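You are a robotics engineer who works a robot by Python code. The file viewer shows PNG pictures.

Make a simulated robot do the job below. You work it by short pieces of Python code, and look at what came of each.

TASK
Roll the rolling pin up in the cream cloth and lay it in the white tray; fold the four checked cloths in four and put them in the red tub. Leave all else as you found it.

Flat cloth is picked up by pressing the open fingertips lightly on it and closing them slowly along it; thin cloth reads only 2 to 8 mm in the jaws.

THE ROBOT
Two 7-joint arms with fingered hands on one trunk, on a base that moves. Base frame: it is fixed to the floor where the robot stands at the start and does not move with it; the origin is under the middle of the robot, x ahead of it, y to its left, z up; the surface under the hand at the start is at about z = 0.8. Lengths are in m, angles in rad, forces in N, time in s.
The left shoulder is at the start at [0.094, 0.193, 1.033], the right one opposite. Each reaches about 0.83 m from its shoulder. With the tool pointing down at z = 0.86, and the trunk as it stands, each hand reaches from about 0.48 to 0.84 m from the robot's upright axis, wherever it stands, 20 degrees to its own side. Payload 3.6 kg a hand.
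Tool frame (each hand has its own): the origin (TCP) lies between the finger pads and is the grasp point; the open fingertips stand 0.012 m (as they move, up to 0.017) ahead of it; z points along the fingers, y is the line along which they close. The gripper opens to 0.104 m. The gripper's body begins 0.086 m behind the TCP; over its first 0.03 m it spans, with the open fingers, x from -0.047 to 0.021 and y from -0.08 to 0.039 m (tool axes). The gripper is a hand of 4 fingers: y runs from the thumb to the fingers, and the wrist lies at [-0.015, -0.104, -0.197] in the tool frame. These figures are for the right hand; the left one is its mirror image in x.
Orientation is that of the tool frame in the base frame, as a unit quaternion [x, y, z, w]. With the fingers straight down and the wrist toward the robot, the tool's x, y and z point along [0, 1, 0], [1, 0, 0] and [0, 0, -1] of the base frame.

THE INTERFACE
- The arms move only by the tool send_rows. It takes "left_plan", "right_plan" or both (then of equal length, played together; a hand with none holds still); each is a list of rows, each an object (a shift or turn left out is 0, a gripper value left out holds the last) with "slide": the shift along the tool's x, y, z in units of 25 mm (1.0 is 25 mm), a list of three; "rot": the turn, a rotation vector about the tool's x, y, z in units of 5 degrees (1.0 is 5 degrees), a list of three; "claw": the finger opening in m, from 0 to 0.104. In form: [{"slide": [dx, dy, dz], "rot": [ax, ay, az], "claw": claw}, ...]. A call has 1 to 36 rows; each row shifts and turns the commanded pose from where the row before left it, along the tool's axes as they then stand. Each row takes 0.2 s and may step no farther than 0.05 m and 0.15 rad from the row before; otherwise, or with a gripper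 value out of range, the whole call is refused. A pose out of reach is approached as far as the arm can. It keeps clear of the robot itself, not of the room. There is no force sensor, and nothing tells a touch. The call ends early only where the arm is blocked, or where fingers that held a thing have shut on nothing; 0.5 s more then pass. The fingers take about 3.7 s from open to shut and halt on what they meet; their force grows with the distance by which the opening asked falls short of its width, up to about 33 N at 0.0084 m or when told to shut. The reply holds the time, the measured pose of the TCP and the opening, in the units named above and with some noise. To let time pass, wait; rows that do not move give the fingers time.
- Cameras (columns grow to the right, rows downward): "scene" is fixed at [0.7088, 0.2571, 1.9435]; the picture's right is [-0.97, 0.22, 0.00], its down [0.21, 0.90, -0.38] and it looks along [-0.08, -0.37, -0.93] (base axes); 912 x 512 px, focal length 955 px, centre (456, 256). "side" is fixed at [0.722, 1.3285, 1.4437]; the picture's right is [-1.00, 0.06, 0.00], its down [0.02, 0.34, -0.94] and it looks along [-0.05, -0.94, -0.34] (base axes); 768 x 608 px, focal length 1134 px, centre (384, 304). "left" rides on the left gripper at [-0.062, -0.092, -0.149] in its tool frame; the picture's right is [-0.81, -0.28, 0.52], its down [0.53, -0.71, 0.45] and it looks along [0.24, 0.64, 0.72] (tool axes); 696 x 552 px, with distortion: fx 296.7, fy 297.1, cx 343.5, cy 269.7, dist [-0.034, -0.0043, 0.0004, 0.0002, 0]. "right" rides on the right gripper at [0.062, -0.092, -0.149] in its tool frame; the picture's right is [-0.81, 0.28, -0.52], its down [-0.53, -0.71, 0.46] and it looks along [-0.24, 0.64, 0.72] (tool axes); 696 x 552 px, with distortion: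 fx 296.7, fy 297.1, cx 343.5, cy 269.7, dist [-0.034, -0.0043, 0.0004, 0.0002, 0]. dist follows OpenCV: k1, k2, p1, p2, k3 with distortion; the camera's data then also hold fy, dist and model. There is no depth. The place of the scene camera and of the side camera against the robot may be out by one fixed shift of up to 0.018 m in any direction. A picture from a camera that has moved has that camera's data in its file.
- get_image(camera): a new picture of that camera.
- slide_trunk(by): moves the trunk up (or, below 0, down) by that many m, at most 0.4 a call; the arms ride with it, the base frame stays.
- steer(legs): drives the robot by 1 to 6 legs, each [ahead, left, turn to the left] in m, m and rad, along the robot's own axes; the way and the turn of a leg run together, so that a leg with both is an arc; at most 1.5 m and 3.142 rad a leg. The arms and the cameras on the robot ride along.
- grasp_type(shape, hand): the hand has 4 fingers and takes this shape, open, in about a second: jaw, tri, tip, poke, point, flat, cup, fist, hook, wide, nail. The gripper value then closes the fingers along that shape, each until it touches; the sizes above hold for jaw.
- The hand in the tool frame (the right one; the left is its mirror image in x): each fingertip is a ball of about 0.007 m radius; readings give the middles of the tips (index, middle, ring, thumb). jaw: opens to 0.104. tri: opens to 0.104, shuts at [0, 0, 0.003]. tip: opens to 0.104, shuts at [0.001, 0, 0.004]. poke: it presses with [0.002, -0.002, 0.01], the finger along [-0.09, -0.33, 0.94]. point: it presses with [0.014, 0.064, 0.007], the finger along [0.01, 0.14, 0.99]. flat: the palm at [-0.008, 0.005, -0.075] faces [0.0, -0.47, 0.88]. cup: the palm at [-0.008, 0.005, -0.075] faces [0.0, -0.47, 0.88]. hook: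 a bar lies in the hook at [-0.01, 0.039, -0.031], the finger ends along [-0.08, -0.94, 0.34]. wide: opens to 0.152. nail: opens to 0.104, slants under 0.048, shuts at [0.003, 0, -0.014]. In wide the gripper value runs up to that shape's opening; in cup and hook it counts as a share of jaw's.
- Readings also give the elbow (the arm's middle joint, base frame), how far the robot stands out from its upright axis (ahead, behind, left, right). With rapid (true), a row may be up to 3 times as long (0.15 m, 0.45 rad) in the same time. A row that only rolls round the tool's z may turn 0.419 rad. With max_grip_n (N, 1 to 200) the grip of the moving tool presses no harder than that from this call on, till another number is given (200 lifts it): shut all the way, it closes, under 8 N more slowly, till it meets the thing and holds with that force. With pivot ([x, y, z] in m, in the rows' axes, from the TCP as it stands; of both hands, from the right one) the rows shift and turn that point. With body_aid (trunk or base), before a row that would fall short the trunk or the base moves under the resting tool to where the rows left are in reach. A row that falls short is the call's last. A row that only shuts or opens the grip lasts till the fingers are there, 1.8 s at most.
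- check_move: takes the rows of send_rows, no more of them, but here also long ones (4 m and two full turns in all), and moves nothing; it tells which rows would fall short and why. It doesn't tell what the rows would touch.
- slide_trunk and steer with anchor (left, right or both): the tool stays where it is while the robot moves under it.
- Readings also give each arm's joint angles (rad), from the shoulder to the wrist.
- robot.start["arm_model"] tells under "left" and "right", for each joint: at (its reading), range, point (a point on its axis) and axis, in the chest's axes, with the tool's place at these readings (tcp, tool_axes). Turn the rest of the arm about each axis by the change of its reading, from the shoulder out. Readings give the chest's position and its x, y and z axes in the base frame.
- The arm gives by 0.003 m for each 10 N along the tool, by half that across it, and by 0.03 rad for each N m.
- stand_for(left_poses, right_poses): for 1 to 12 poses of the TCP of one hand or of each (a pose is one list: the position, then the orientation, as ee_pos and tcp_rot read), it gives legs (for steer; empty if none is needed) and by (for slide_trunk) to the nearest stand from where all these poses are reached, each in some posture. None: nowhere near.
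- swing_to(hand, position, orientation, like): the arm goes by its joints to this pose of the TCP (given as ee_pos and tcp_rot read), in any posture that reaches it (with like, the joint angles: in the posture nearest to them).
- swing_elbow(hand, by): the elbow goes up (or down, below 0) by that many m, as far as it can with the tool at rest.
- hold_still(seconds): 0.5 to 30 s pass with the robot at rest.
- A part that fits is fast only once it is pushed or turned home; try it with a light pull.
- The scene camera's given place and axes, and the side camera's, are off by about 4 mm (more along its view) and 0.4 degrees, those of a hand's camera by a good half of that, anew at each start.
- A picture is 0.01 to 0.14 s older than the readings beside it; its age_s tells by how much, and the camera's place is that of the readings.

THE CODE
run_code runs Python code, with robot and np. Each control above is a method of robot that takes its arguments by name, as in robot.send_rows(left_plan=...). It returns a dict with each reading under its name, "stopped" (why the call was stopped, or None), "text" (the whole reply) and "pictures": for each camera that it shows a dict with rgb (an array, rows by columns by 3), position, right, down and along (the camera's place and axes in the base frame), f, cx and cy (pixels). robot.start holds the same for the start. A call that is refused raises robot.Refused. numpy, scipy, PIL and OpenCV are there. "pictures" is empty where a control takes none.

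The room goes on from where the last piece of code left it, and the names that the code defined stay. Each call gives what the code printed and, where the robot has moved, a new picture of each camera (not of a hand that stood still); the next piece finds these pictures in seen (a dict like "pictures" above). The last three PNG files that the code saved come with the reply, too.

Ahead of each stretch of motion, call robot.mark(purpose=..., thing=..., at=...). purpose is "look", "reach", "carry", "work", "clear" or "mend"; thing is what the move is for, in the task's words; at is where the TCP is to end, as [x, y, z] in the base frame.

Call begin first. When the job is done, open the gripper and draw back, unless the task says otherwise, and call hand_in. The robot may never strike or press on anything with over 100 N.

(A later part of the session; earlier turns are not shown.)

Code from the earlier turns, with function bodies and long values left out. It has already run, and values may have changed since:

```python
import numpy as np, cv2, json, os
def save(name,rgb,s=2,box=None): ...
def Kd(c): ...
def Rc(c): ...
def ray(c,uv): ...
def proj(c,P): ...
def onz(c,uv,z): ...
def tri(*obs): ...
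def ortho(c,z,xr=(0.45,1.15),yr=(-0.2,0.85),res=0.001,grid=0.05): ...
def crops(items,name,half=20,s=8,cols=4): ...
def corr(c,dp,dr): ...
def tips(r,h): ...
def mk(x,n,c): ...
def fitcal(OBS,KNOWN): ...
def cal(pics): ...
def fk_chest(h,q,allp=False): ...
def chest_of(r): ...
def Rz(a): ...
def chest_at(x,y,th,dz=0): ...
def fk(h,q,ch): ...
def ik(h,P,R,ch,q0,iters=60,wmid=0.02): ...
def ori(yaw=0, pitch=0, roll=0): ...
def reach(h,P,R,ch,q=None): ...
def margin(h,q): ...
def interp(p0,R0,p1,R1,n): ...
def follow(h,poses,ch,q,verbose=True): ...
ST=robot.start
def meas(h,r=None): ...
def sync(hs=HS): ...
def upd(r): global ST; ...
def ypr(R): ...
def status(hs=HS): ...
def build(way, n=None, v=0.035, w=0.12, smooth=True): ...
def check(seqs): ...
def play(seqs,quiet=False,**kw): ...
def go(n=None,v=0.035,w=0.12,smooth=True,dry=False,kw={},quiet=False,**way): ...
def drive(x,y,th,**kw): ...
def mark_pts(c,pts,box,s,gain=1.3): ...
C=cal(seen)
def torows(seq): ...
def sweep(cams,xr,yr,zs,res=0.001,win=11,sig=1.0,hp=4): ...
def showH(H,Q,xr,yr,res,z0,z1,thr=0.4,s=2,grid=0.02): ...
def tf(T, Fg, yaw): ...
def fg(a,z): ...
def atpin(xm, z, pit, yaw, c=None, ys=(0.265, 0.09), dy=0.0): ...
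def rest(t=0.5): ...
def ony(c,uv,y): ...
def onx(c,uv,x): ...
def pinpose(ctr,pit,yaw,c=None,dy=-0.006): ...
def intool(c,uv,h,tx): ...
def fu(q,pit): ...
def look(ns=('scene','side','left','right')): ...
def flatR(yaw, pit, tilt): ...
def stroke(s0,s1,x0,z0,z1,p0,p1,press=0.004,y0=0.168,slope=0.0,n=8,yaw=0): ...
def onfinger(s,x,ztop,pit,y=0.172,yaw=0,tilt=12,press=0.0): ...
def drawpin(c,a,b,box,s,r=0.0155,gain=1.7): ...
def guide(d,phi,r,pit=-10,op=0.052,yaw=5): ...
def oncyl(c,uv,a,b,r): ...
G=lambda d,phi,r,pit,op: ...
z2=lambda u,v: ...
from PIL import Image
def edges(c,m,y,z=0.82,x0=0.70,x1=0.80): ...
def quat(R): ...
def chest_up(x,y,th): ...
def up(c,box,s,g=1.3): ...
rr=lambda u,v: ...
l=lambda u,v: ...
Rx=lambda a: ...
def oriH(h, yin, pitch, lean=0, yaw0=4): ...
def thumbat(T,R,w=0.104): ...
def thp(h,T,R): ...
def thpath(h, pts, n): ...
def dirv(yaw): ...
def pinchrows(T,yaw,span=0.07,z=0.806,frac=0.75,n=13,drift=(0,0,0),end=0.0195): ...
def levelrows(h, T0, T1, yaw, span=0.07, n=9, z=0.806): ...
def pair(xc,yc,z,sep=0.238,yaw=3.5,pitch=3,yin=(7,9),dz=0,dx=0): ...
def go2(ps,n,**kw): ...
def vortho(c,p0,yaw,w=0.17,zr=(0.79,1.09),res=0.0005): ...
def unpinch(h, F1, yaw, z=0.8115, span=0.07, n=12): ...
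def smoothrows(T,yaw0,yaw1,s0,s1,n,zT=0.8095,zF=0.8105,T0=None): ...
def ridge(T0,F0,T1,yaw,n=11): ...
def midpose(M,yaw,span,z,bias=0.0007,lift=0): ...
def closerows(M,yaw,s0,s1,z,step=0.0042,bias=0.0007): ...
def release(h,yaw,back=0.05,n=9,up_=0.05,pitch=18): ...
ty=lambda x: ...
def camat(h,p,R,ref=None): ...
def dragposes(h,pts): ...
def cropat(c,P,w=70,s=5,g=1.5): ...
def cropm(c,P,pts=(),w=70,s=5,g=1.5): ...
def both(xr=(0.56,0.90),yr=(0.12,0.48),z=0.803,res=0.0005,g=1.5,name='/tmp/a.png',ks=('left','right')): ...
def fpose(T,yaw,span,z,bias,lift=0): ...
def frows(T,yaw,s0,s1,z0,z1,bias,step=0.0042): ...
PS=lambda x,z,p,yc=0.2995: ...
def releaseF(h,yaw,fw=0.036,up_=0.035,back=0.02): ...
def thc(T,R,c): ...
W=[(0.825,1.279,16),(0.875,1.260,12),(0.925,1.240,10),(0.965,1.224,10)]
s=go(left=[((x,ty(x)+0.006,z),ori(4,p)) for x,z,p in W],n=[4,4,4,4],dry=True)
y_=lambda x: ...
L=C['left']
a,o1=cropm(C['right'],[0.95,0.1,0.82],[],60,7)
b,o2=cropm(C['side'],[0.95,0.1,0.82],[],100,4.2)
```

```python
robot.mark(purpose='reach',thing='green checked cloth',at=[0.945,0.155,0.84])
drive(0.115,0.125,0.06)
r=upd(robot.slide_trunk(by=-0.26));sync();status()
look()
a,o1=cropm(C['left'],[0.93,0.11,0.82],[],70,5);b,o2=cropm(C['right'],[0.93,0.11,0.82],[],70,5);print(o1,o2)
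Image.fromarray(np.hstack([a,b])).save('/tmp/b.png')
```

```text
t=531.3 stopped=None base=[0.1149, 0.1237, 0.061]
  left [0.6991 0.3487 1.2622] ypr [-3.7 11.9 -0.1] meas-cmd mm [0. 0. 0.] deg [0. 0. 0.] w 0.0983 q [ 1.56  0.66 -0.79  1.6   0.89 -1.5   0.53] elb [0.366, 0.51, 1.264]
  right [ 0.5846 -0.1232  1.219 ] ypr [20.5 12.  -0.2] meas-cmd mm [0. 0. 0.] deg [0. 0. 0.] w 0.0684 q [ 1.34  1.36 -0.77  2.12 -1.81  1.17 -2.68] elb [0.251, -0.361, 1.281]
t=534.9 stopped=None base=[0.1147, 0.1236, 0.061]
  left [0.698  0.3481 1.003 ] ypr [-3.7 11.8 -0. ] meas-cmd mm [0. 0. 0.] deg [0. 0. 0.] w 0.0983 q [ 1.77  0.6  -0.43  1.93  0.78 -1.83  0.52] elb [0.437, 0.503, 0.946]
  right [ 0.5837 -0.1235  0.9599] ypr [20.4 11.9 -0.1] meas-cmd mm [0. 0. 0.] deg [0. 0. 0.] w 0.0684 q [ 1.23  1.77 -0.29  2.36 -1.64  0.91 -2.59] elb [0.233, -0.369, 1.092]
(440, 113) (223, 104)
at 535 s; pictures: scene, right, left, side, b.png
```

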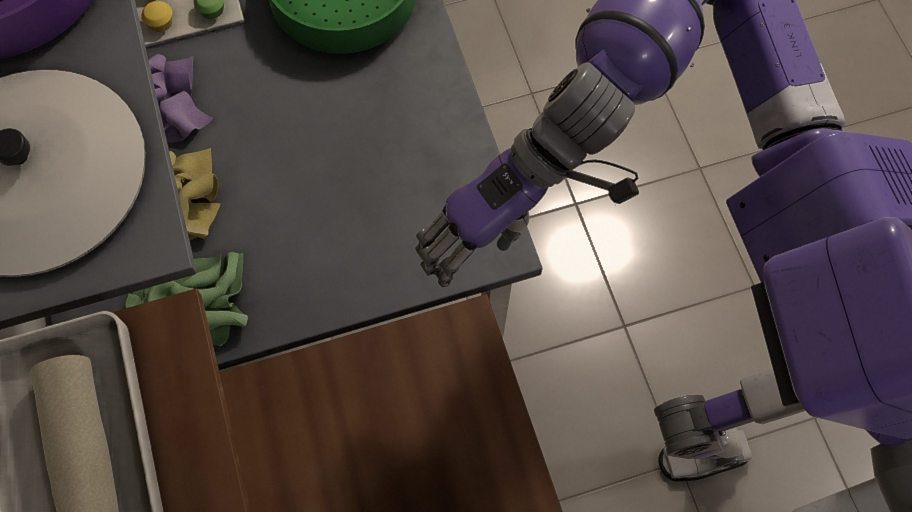

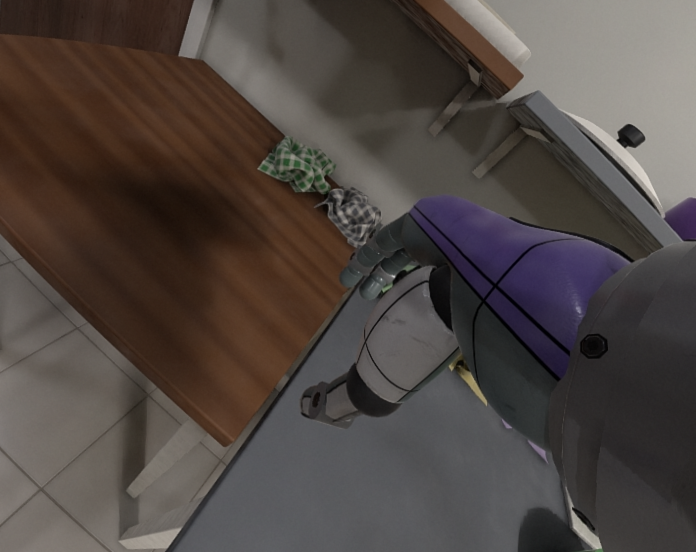

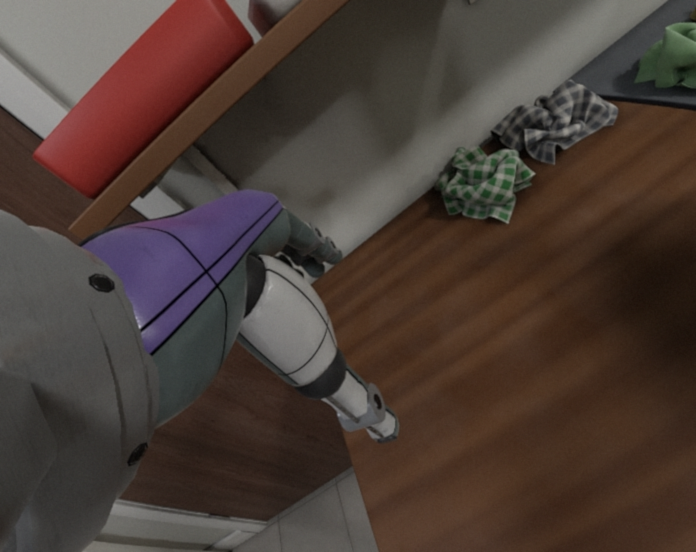

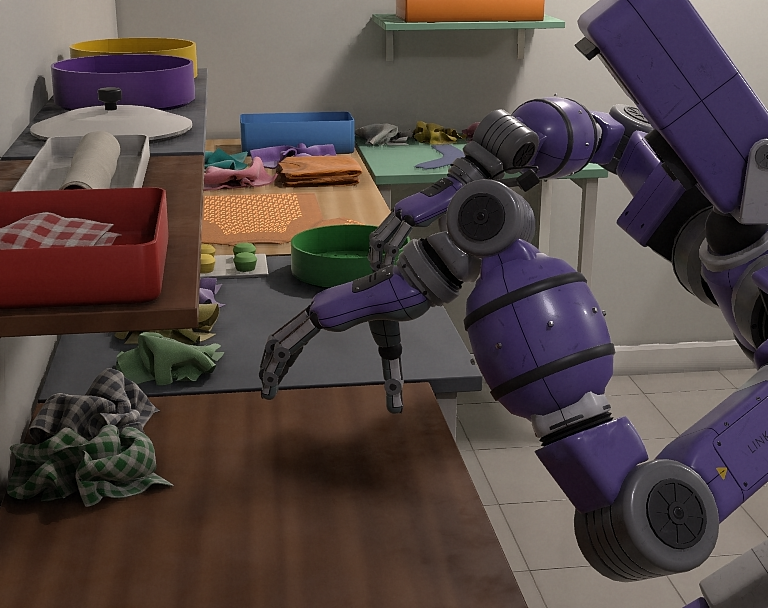

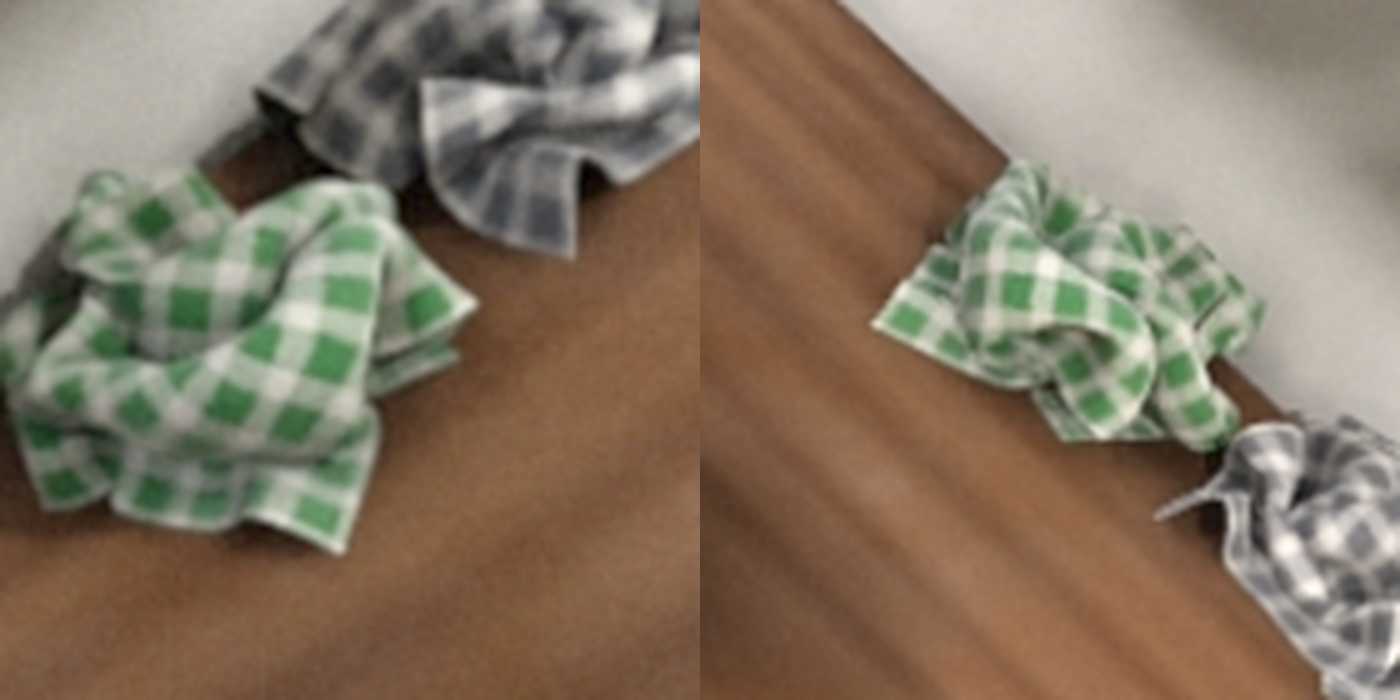

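```python
L=C['left'];R_=C['right'];S=C['side']
fl=lambda u,v:(o1[0]+u/5-0.4,o1[1]+v/5-0.4);fr=lambda u,v:(o2[0]+(u-700)/5-0.4,o2[1]+v/5-0.4)
print('FL',tri((L,fl(341,555)),(R_,fr(870,325)),(S,(173,486))))
print('upper',tri((L,fl(480,301)),(R_,fr(1102,441))))
print('lower',tri((L,fl(461,356)),(R_,fr(1060,441))))
print('grey FL',tri((L,fl(575,260)),(R_,fr(1153,520))))
Cg0={k:dict(v) for k,v in C.items()}
ch=chest_of(ST);qL0=np.array(ST['left_joint angles']);qR0=np.array(ST['right_joint angles'])
RL=oriH('left',10,33,17);RR=oriH('right',10,32,17)
aL=np.array([0.897,0.148,0.807]);aR=np.array([0.925,0.075,0.807])
preL=(thp('left',aL+[-0.045,0.008,0.035],RL),RL,0.104);preR=(thp('right',aR+[-0.06,-0.012,0.035],RR),RR,0.104)
midL=((0.79,0.25,0.93),oriH('left',9,22,8),0.104);midR=((0.75,-0.02,0.915),oriH('right',12,21,8),0.104)
follow('left',[midL[:2],preL[:2],(thp('left',aL,RL),RL)],ch,qL0)
follow('right',[midR[:2],preR[:2],(thp('right',aR,RR),RR)],ch,qR0)
s=go(left=[midL,preL],right=[midR,preR],n=[7,8],dry=True)
```

```text
FL (array([0.885 , 0.1541, 0.8013]), array([0.0012, 0.0008, 0.0011]))
upper (array([0.9252, 0.0736, 0.8124]), array([0.0001, 0.0001]))
lower (array([0.9207, 0.0855, 0.8025]), array([0.0005, 0.0005]))
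grey FL (array([0.9289, 0.0413, 0.8014]), array([0.0002, 0.0002]))
  left [0.79 0.25 0.93] err=0.000 worst=0.000 q=[ 1.83  0.59 -0.93  1.75  0.63 -1.24  0.88] min margin 0.76@4 elbow=[0.45 0.49 0.95]
  left [0.902 0.161 0.875] err=0.000 worst=0.000 q=[ 1.77  0.23 -0.96  1.2   0.29 -0.76  1.02] min margin 0.63@2 elbow=[0.48 0.39 0.92]
  left [0.947 0.153 0.84 ] err=0.000 worst=0.000 q=[ 1.85  0.07 -1.03  0.76  0.34 -0.49  0.98] min margin 0.47@2 elbow=[0.49 0.34 0.94]
  right [ 0.75  -0.02   0.915] err=0.000 worst=0.000 q=[ 1.86  1.05 -1.06  1.97 -2.23  0.98 -2.3 ] min margin 0.54@4 elbow=[ 0.41 -0.31  0.99]
  right [0.915 0.066 0.873] err=0.000 worst=0.000 q=[ 1.97  0.58 -1.34  1.24 -2.5   0.51 -2.06] min margin 0.36@5 elbow=[ 0.5  -0.19  0.97]
  right [0.975 0.078 0.838] err=0.000 worst=0.000 q=[ 2.14  0.28 -1.88  0.65 -1.85  0.12 -2.3 ] min margin 0.62@4 elbow=[ 0.53 -0.1   1.  ]
rows 15 every row is in reach
left fingertips at the last pose, as now bent (base frame): [[0.954, 0.159, 0.905], [0.956, 0.175, 0.9], [0.956, 0.193, 0.898], [0.854, 0.157, 0.843]]
right fingertips at the last pose, as now bent (base frame): [[0.951, 0.076, 0.893], [0.955, 0.06, 0.889], [0.957, 0.043, 0.886], [0.879, 0.065, 0.849]]
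at 535 s; pictures: scene, side
```

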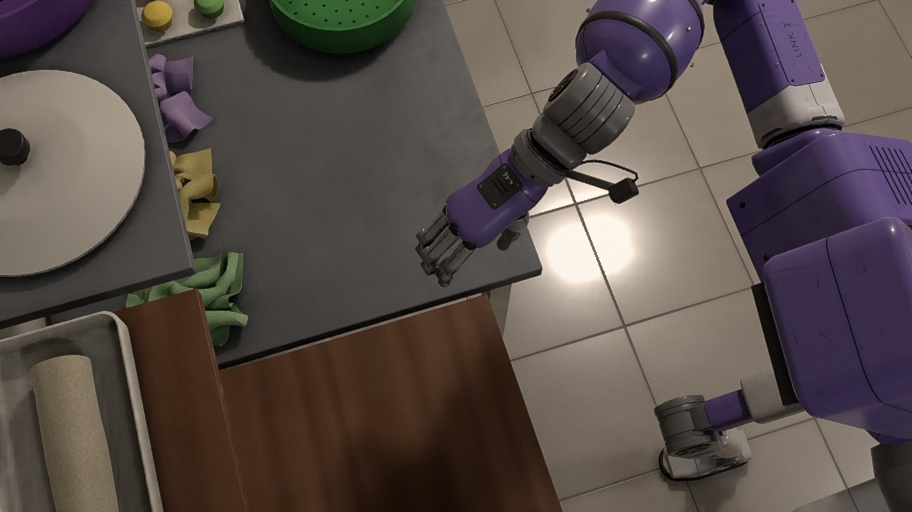

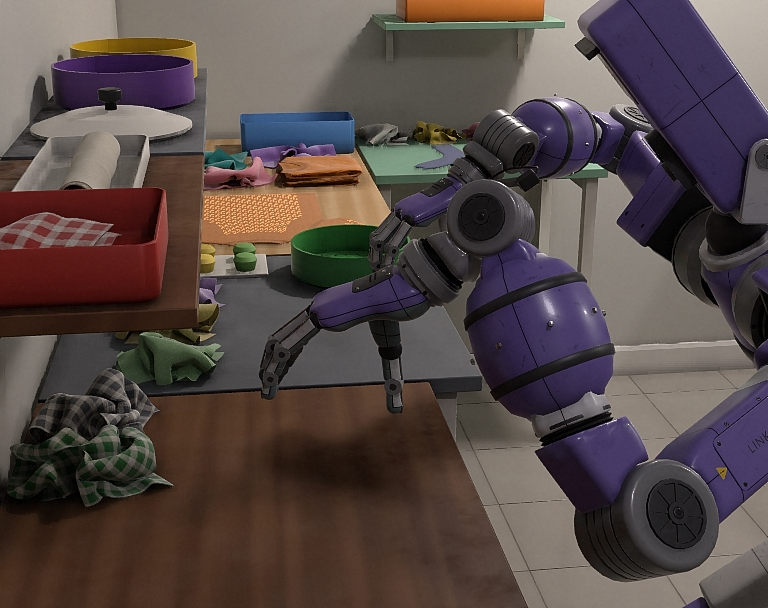

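```python
r=upd(robot.swing_elbow(hand='left',by=0.10));status(['left'])
go(left=[midL,preL],right=[midR,preR],n=[7,8])
look(('left','right','side'))
a,o1=cropm(C['left'],[0.92,0.11,0.81],[],90,4);b,o2=cropm(C['right'],[0.92,0.11,0.81],[],90,4);print(o1,o2)
Image.fromarray(np.hstack([a,b])).save('/tmp/b.png')
```

```text
t=536.4 stopped=None base=[0.1148, 0.1236, 0.061]
  left [0.6988 0.3482 1.0024] ypr [-3.7 11.9 -0.1] meas-cmd mm [ 0.8  0.1 -0.6] deg [-0.1 -0.1 -0. ] w 0.0983 q [ 2.2   0.93 -1.09  1.92  1.1  -1.44  0.8 ] elb [0.389, 0.57, 1.045]
rows 15
t=540.5 stopped=None base=[0.1147, 0.1236, 0.061]
  left [0.9028 0.1616 0.8744] ypr [  4.5  31.4 -19.9] meas-cmd mm [ 0.4  0.3 -0.5] deg [ 0.1  0.  -0.1] w 0.0983 q [ 1.88  0.29 -1.18  1.19  0.34 -0.71  1.19] elb [0.486, 0.404, 0.9431]
  right [0.9147 0.0663 0.8725] ypr [ 3.9 30.7 19.8] meas-cmd mm [ 0.1  0.4 -0.6] deg [ 0.  -0.3  0.2] w 0.1041 q [ 1.64  0.39 -0.66  1.24 -2.57  0.72 -2.6 ] elb [0.488, -0.147, 0.892]
(348, 272) (165, 284)
at 540 s; pictures: scene, right, left, side, b.png
```

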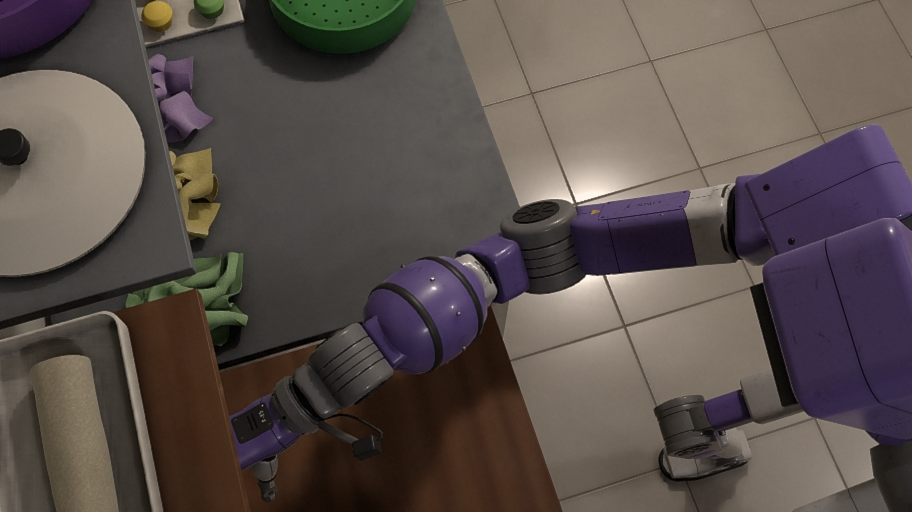

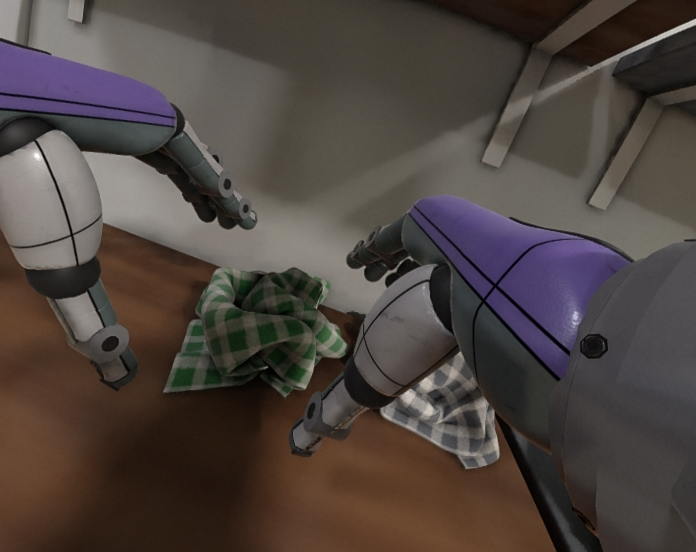

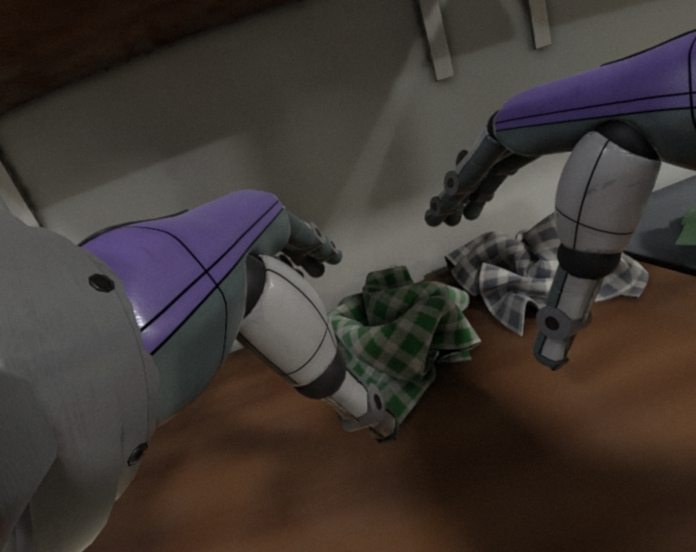

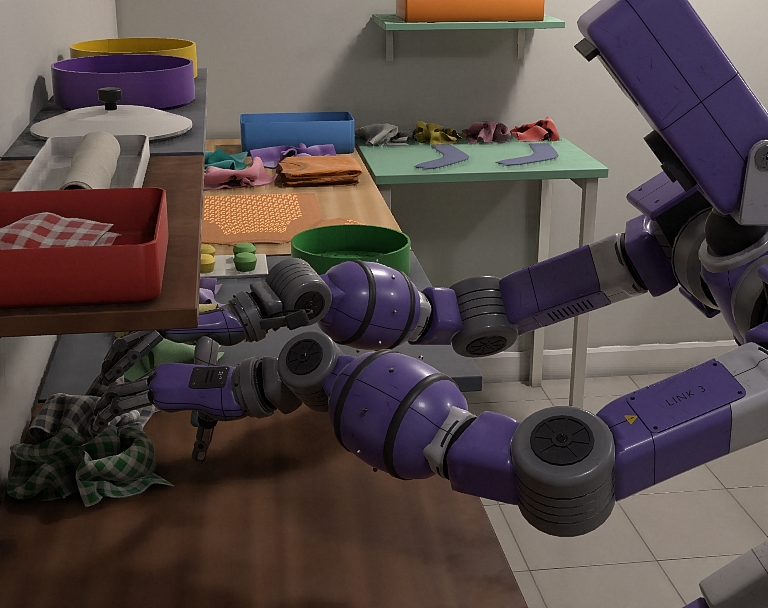

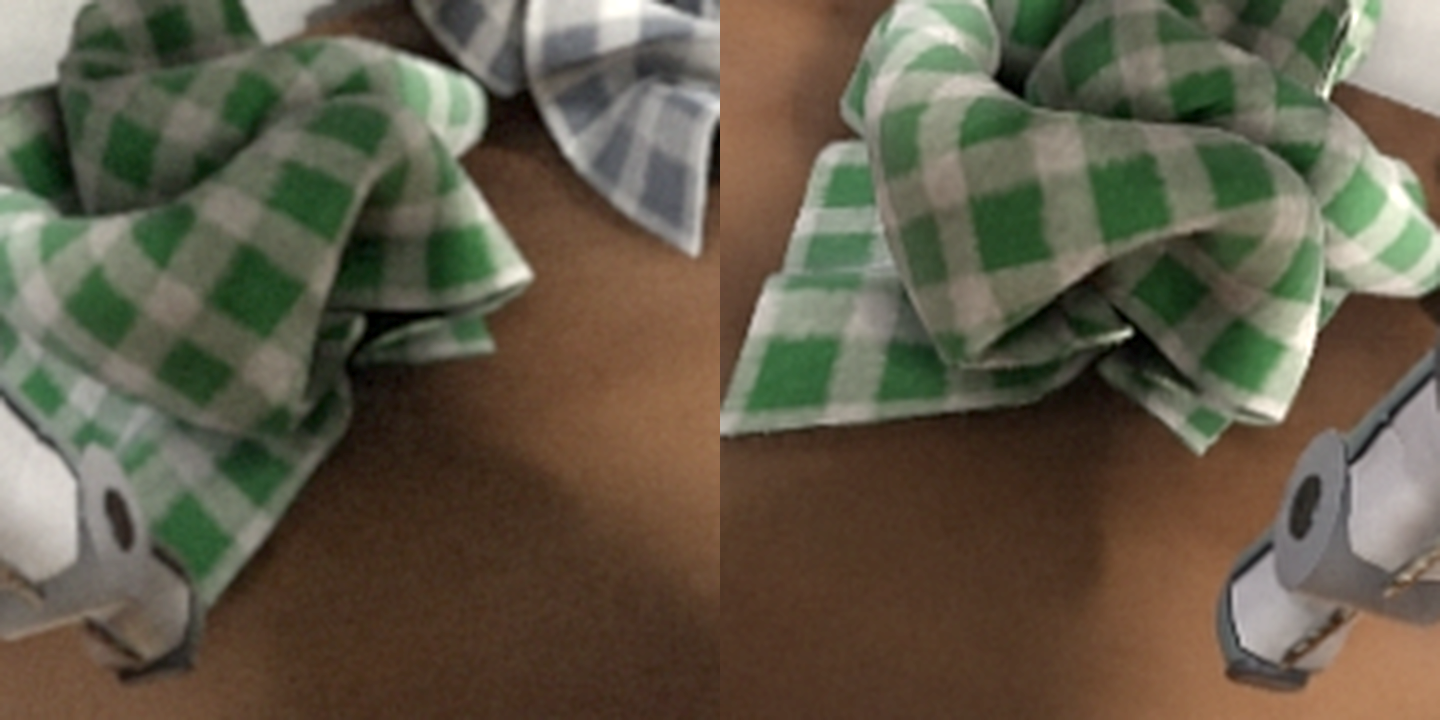

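```python
L=C['left'];R_=C['right']
print('FL',onz(R_,(163.5,392.5),0.802),'edge',onz(R_,(165+320/4,284+400/4),0.802),'side',onz(R_,(165+50/4,284+278/4),0.806))
aL=np.array([0.898,0.1475,0.807])
go(left=[(thp('left',aL+[-0.008,0.001,0.014],RL),RL),(thp('left',aL+[0,0,0.005],RL),RL),(thp('left',aL,RL),RL)],n=[4,2,2])
print(tips(ST,'left')[3].round(4))
look(('left','right'))
a,o1=cropm(C['left'],[0.91,0.13,0.81],[],90,4);b,o2=cropm(C['right'],[0.91,0.13,0.81],[],90,4);print(o1,o2)
Image.fromarray(np.hstack([a,b])).save('/tmp/b.png')
```

```text
FL [0.8828 0.1523 0.802 ] edge [0.916  0.1142 0.802 ] side [0.9117 0.1663 0.806 ]
rows 8
t=542.2 stopped=None base=[0.1147, 0.1236, 0.061]
  left [0.9489 0.1529 0.8428] ypr [  4.4  31.4 -20. ] meas-cmd mm [0.5 0.1 2.9] deg [ 0.  -0.  -0.3] w 0.0983 q [ 1.92  0.1  -1.23  0.74  0.42 -0.46  1.11] elb [0.499, 0.344, 0.955]
[0.8996 0.1483 0.8102]
(321, 307) (132, 281)
at 542 s; pictures: scene, left, side, b.png
```

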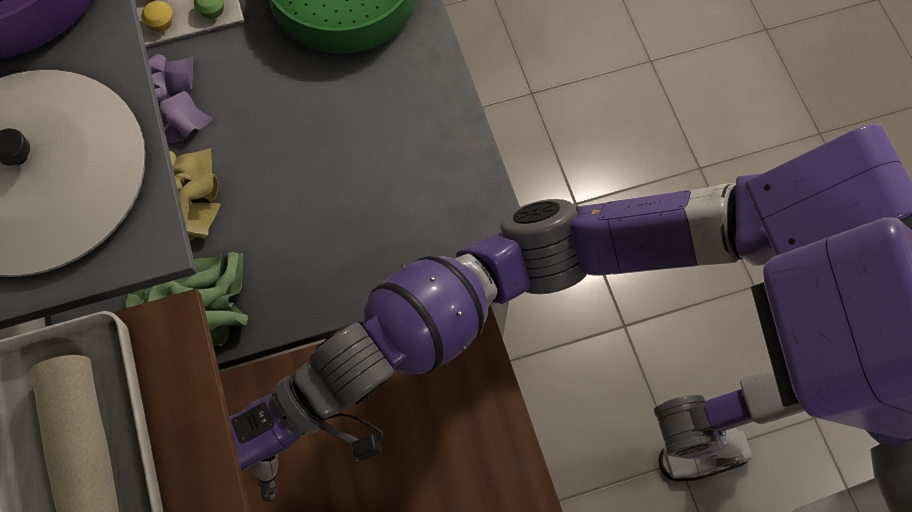

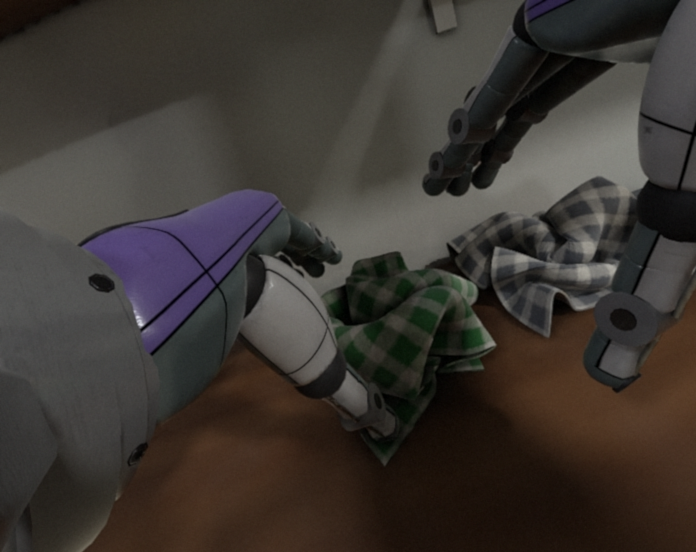

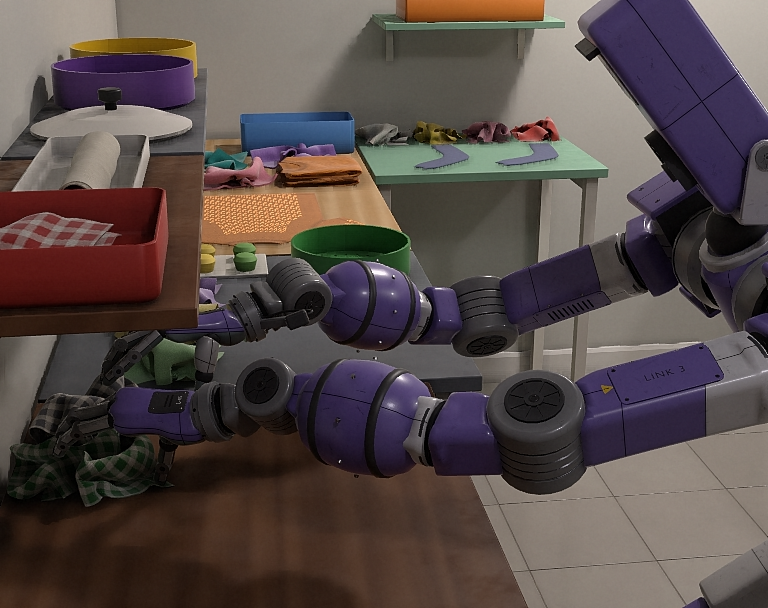

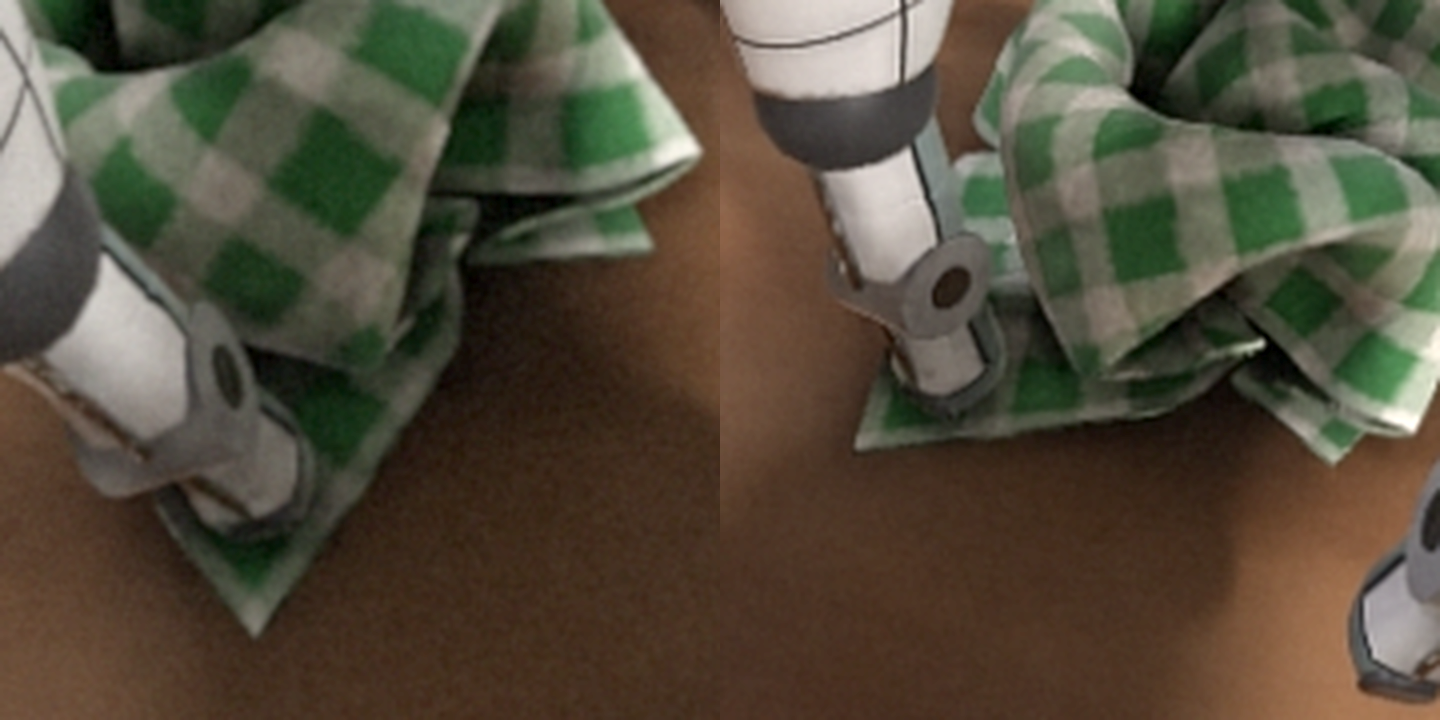

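```python
robot.mark(purpose='work',thing='green checked cloth',at=[0.87,0.24,0.84])
aL1=np.array([0.815,0.228,0.8075]);RL1=oriH('left',9,31,12)
pl=thpath('left',[(aL,RL),((0.858,0.18,0.8075),oriH('left',10,32,15)),(aL1,RL1)],[4,4])
go(left=pl,n=[1]*8,smooth=False)
look(('left','right','side'))
b,o2=cropm(C['right'],[0.90,0.13,0.81],[],120,4);print(o2)
Image.fromarray(b).save('/tmp/b.png')
```

```text
rows 8
t=544.3 stopped=None base=[0.1147, 0.1236, 0.061]
  left [0.8665 0.2308 0.8401] ypr [  2.2  30.5 -14.1] meas-cmd mm [ 0.3 -0.1  0.6] deg [-0.1 -0.2  0. ] w 0.099 q [ 1.81  0.51 -1.21  1.43  0.33 -0.76  1.2 ] elb [0.455, 0.468, 0.931]
(92, 261)
at 544 s; pictures: scene, left, side, b.png
```

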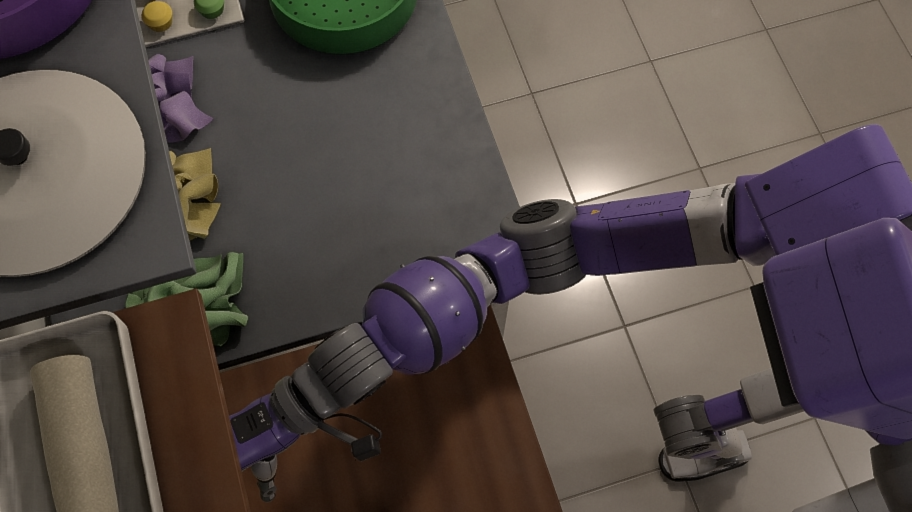

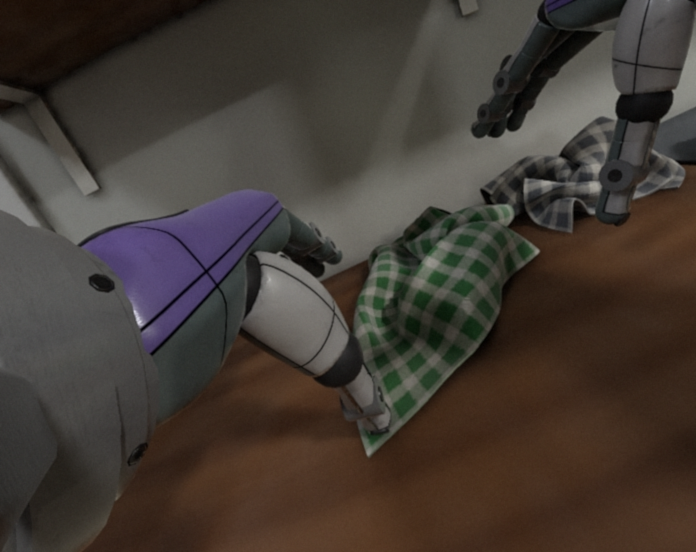

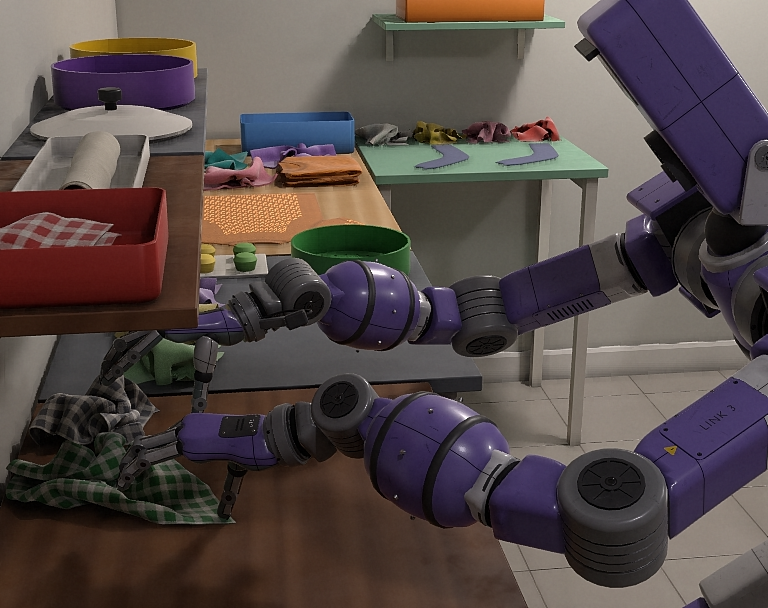

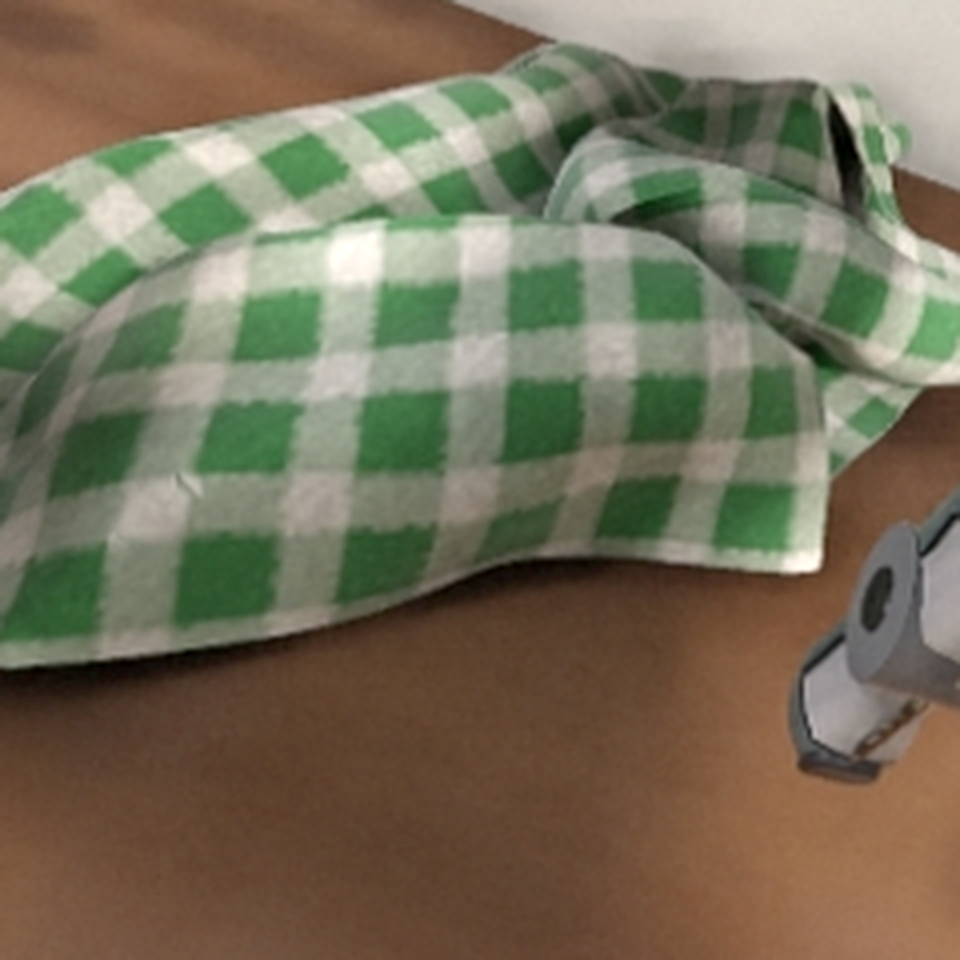

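```python
L=C['left'];R_=C['right']
print('tip',tri((L,(540,251)),(R_,(92+820/4,261+572/4))),'FL',onz(L,(368,457),0.802))
aL2=np.array([0.785,0.268,0.8075]);RL2=oriH('left',8,29,10)
pl=thpath('left',[(aL1,RL1),(aL2,RL2)],[4])
go(left=pl,n=[1]*4,smooth=False)
look(('left','right','side'))
b,o2=cropm(C['right'],[0.90,0.13,0.81],[],120,4);print(o2)
Image.fromarray(b).save('/tmp/b.png')
a,o1=cropm(C['left'],[0.90,0.13,0.81],[],80,5);print(o1)
Image.fromarray(a).save('/tmp/a.png')
```

```text
tip (array([0.92  , 0.0751, 0.8023]), array([0.0007, 0.0007])) FL [0.8063 0.2397 0.802 ]
rows 4
t=545.7 stopped=None base=[0.1148, 0.1236, 0.061]
  left [0.8379 0.2702 0.8396] ypr [  1.5  28.5 -11.4] meas-cmd mm [ 0.8 -0.   1.6] deg [-0.  0. -0.] w 0.0977 q [ 1.79  0.65 -1.2   1.58  0.39 -0.82  1.15] elb [0.433, 0.505, 0.935]
(93, 260)
(433, 157)
at 546 s; pictures: scene, left, side, b.png, a.png
```

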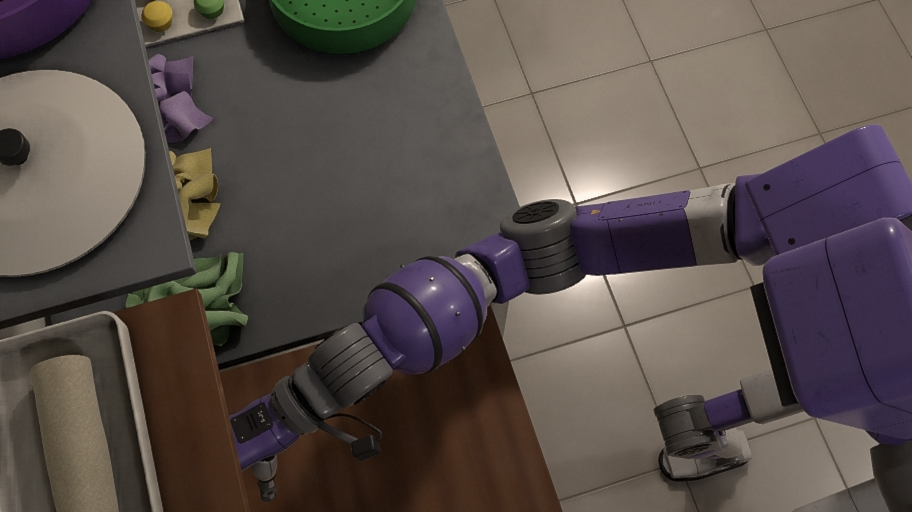

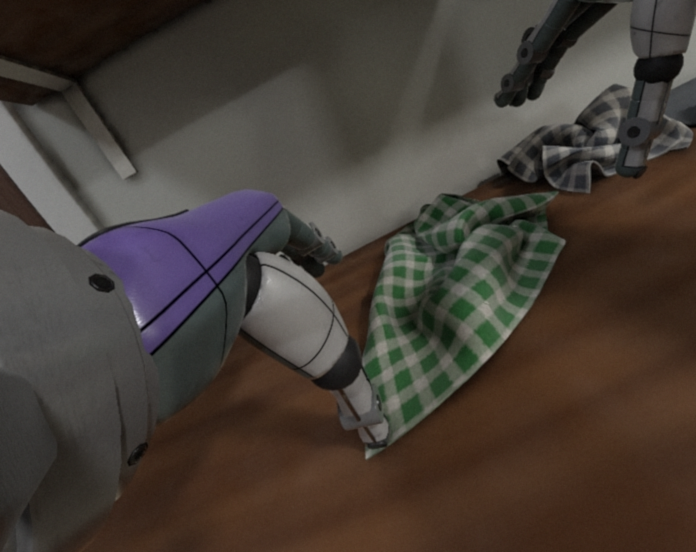

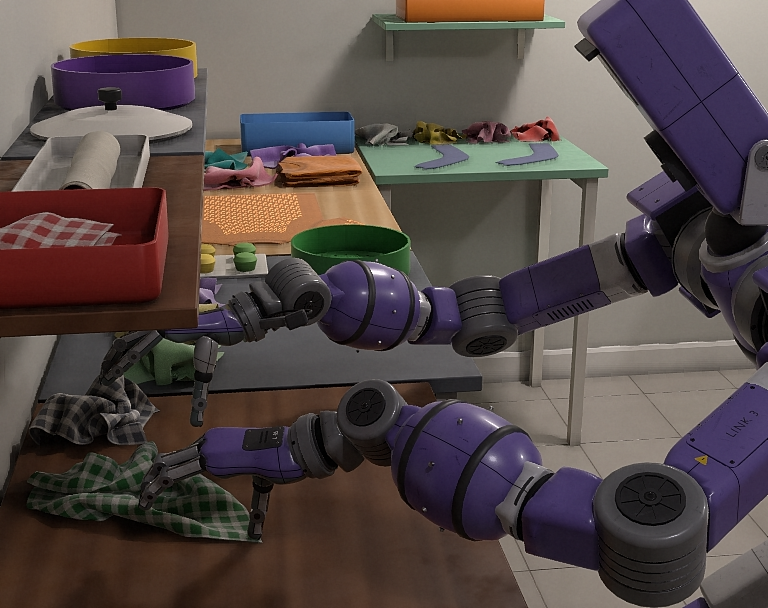

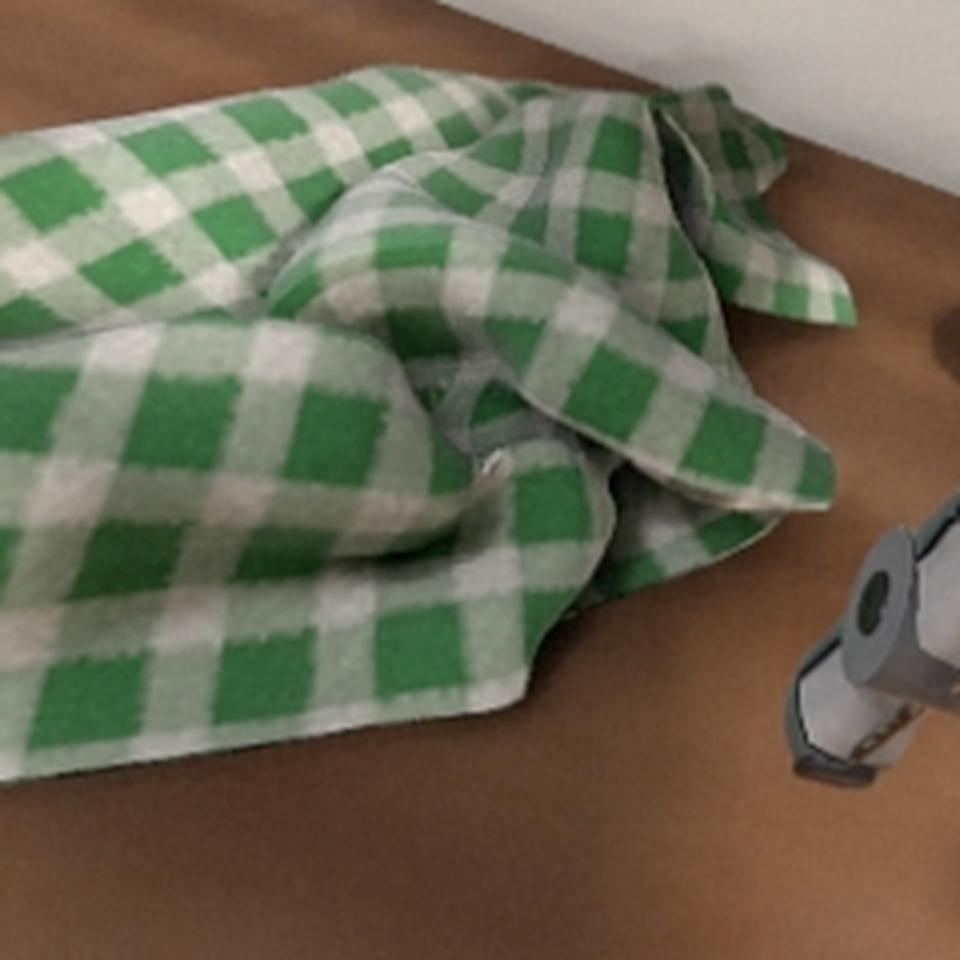

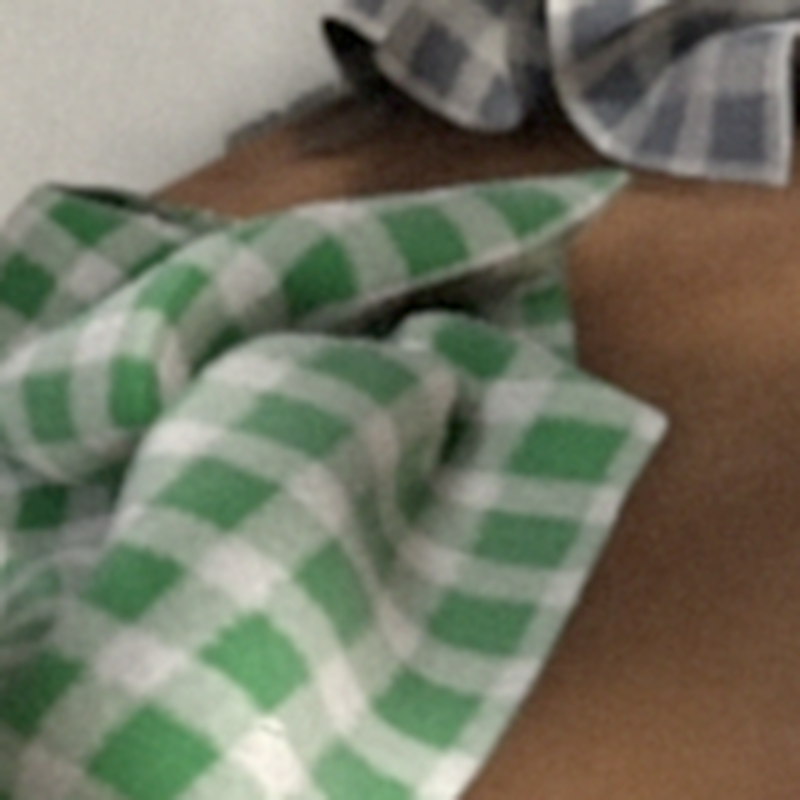

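```python
L=C['left'];R_=C['right']
fr=lambda u,v:(o2[0]+u/4-0.4,o2[1]+v/4-0.4);fl=lambda u,v:(o1[0]+u/5-0.4,o1[1]+v/5-0.4)
print('tip',tri((L,fl(667,420)),(R_,fr(523,700))))
print('band tip',tri((L,fl(628,177)),(R_,fr(830,508))))
for uv in [(570,620),(640,592),(710,560),(780,522),(650,540),(610,540),(620,470)]: print(uv,onz(R_,fr(*uv),0.802).round(4))
for uv in [(578,360),(575,300),(565,250)]: print('L',uv,onz(L,fl(*uv),0.802).round(4))
both((0.84,1.0),(0.02,0.18),z=0.803,res=0.00025,name='/tmp/a.png')
save('/tmp/b.png',up(R_,(190,330,320,450),8,1.7),1)
```

```text
tip (array([0.8755, 0.1055, 0.803 ]), array([0.0006, 0.0006]))
band tip (array([0.9161, 0.077 , 0.8215]), array([0.0011, 0.0011]))
(570, 620) [0.8909 0.1068 0.802 ]
(640, 592) [0.9011 0.1    0.802 ]
(710, 560) [0.9131 0.0928 0.802 ]
(780, 522) [0.9278 0.0855 0.802 ]
(650, 540) [0.9118 0.1036 0.802 ]
(610, 540) [0.9082 0.1094 0.802 ]
(620, 470) [0.9235 0.1158 0.802 ]
L (578, 360) [0.9044 0.0993 0.802 ]
L (575, 300) [0.9234 0.0861 0.802 ]
L (565, 250) [0.9426 0.0742 0.802 ]
at 546 s; pictures: a.png, b.png
```

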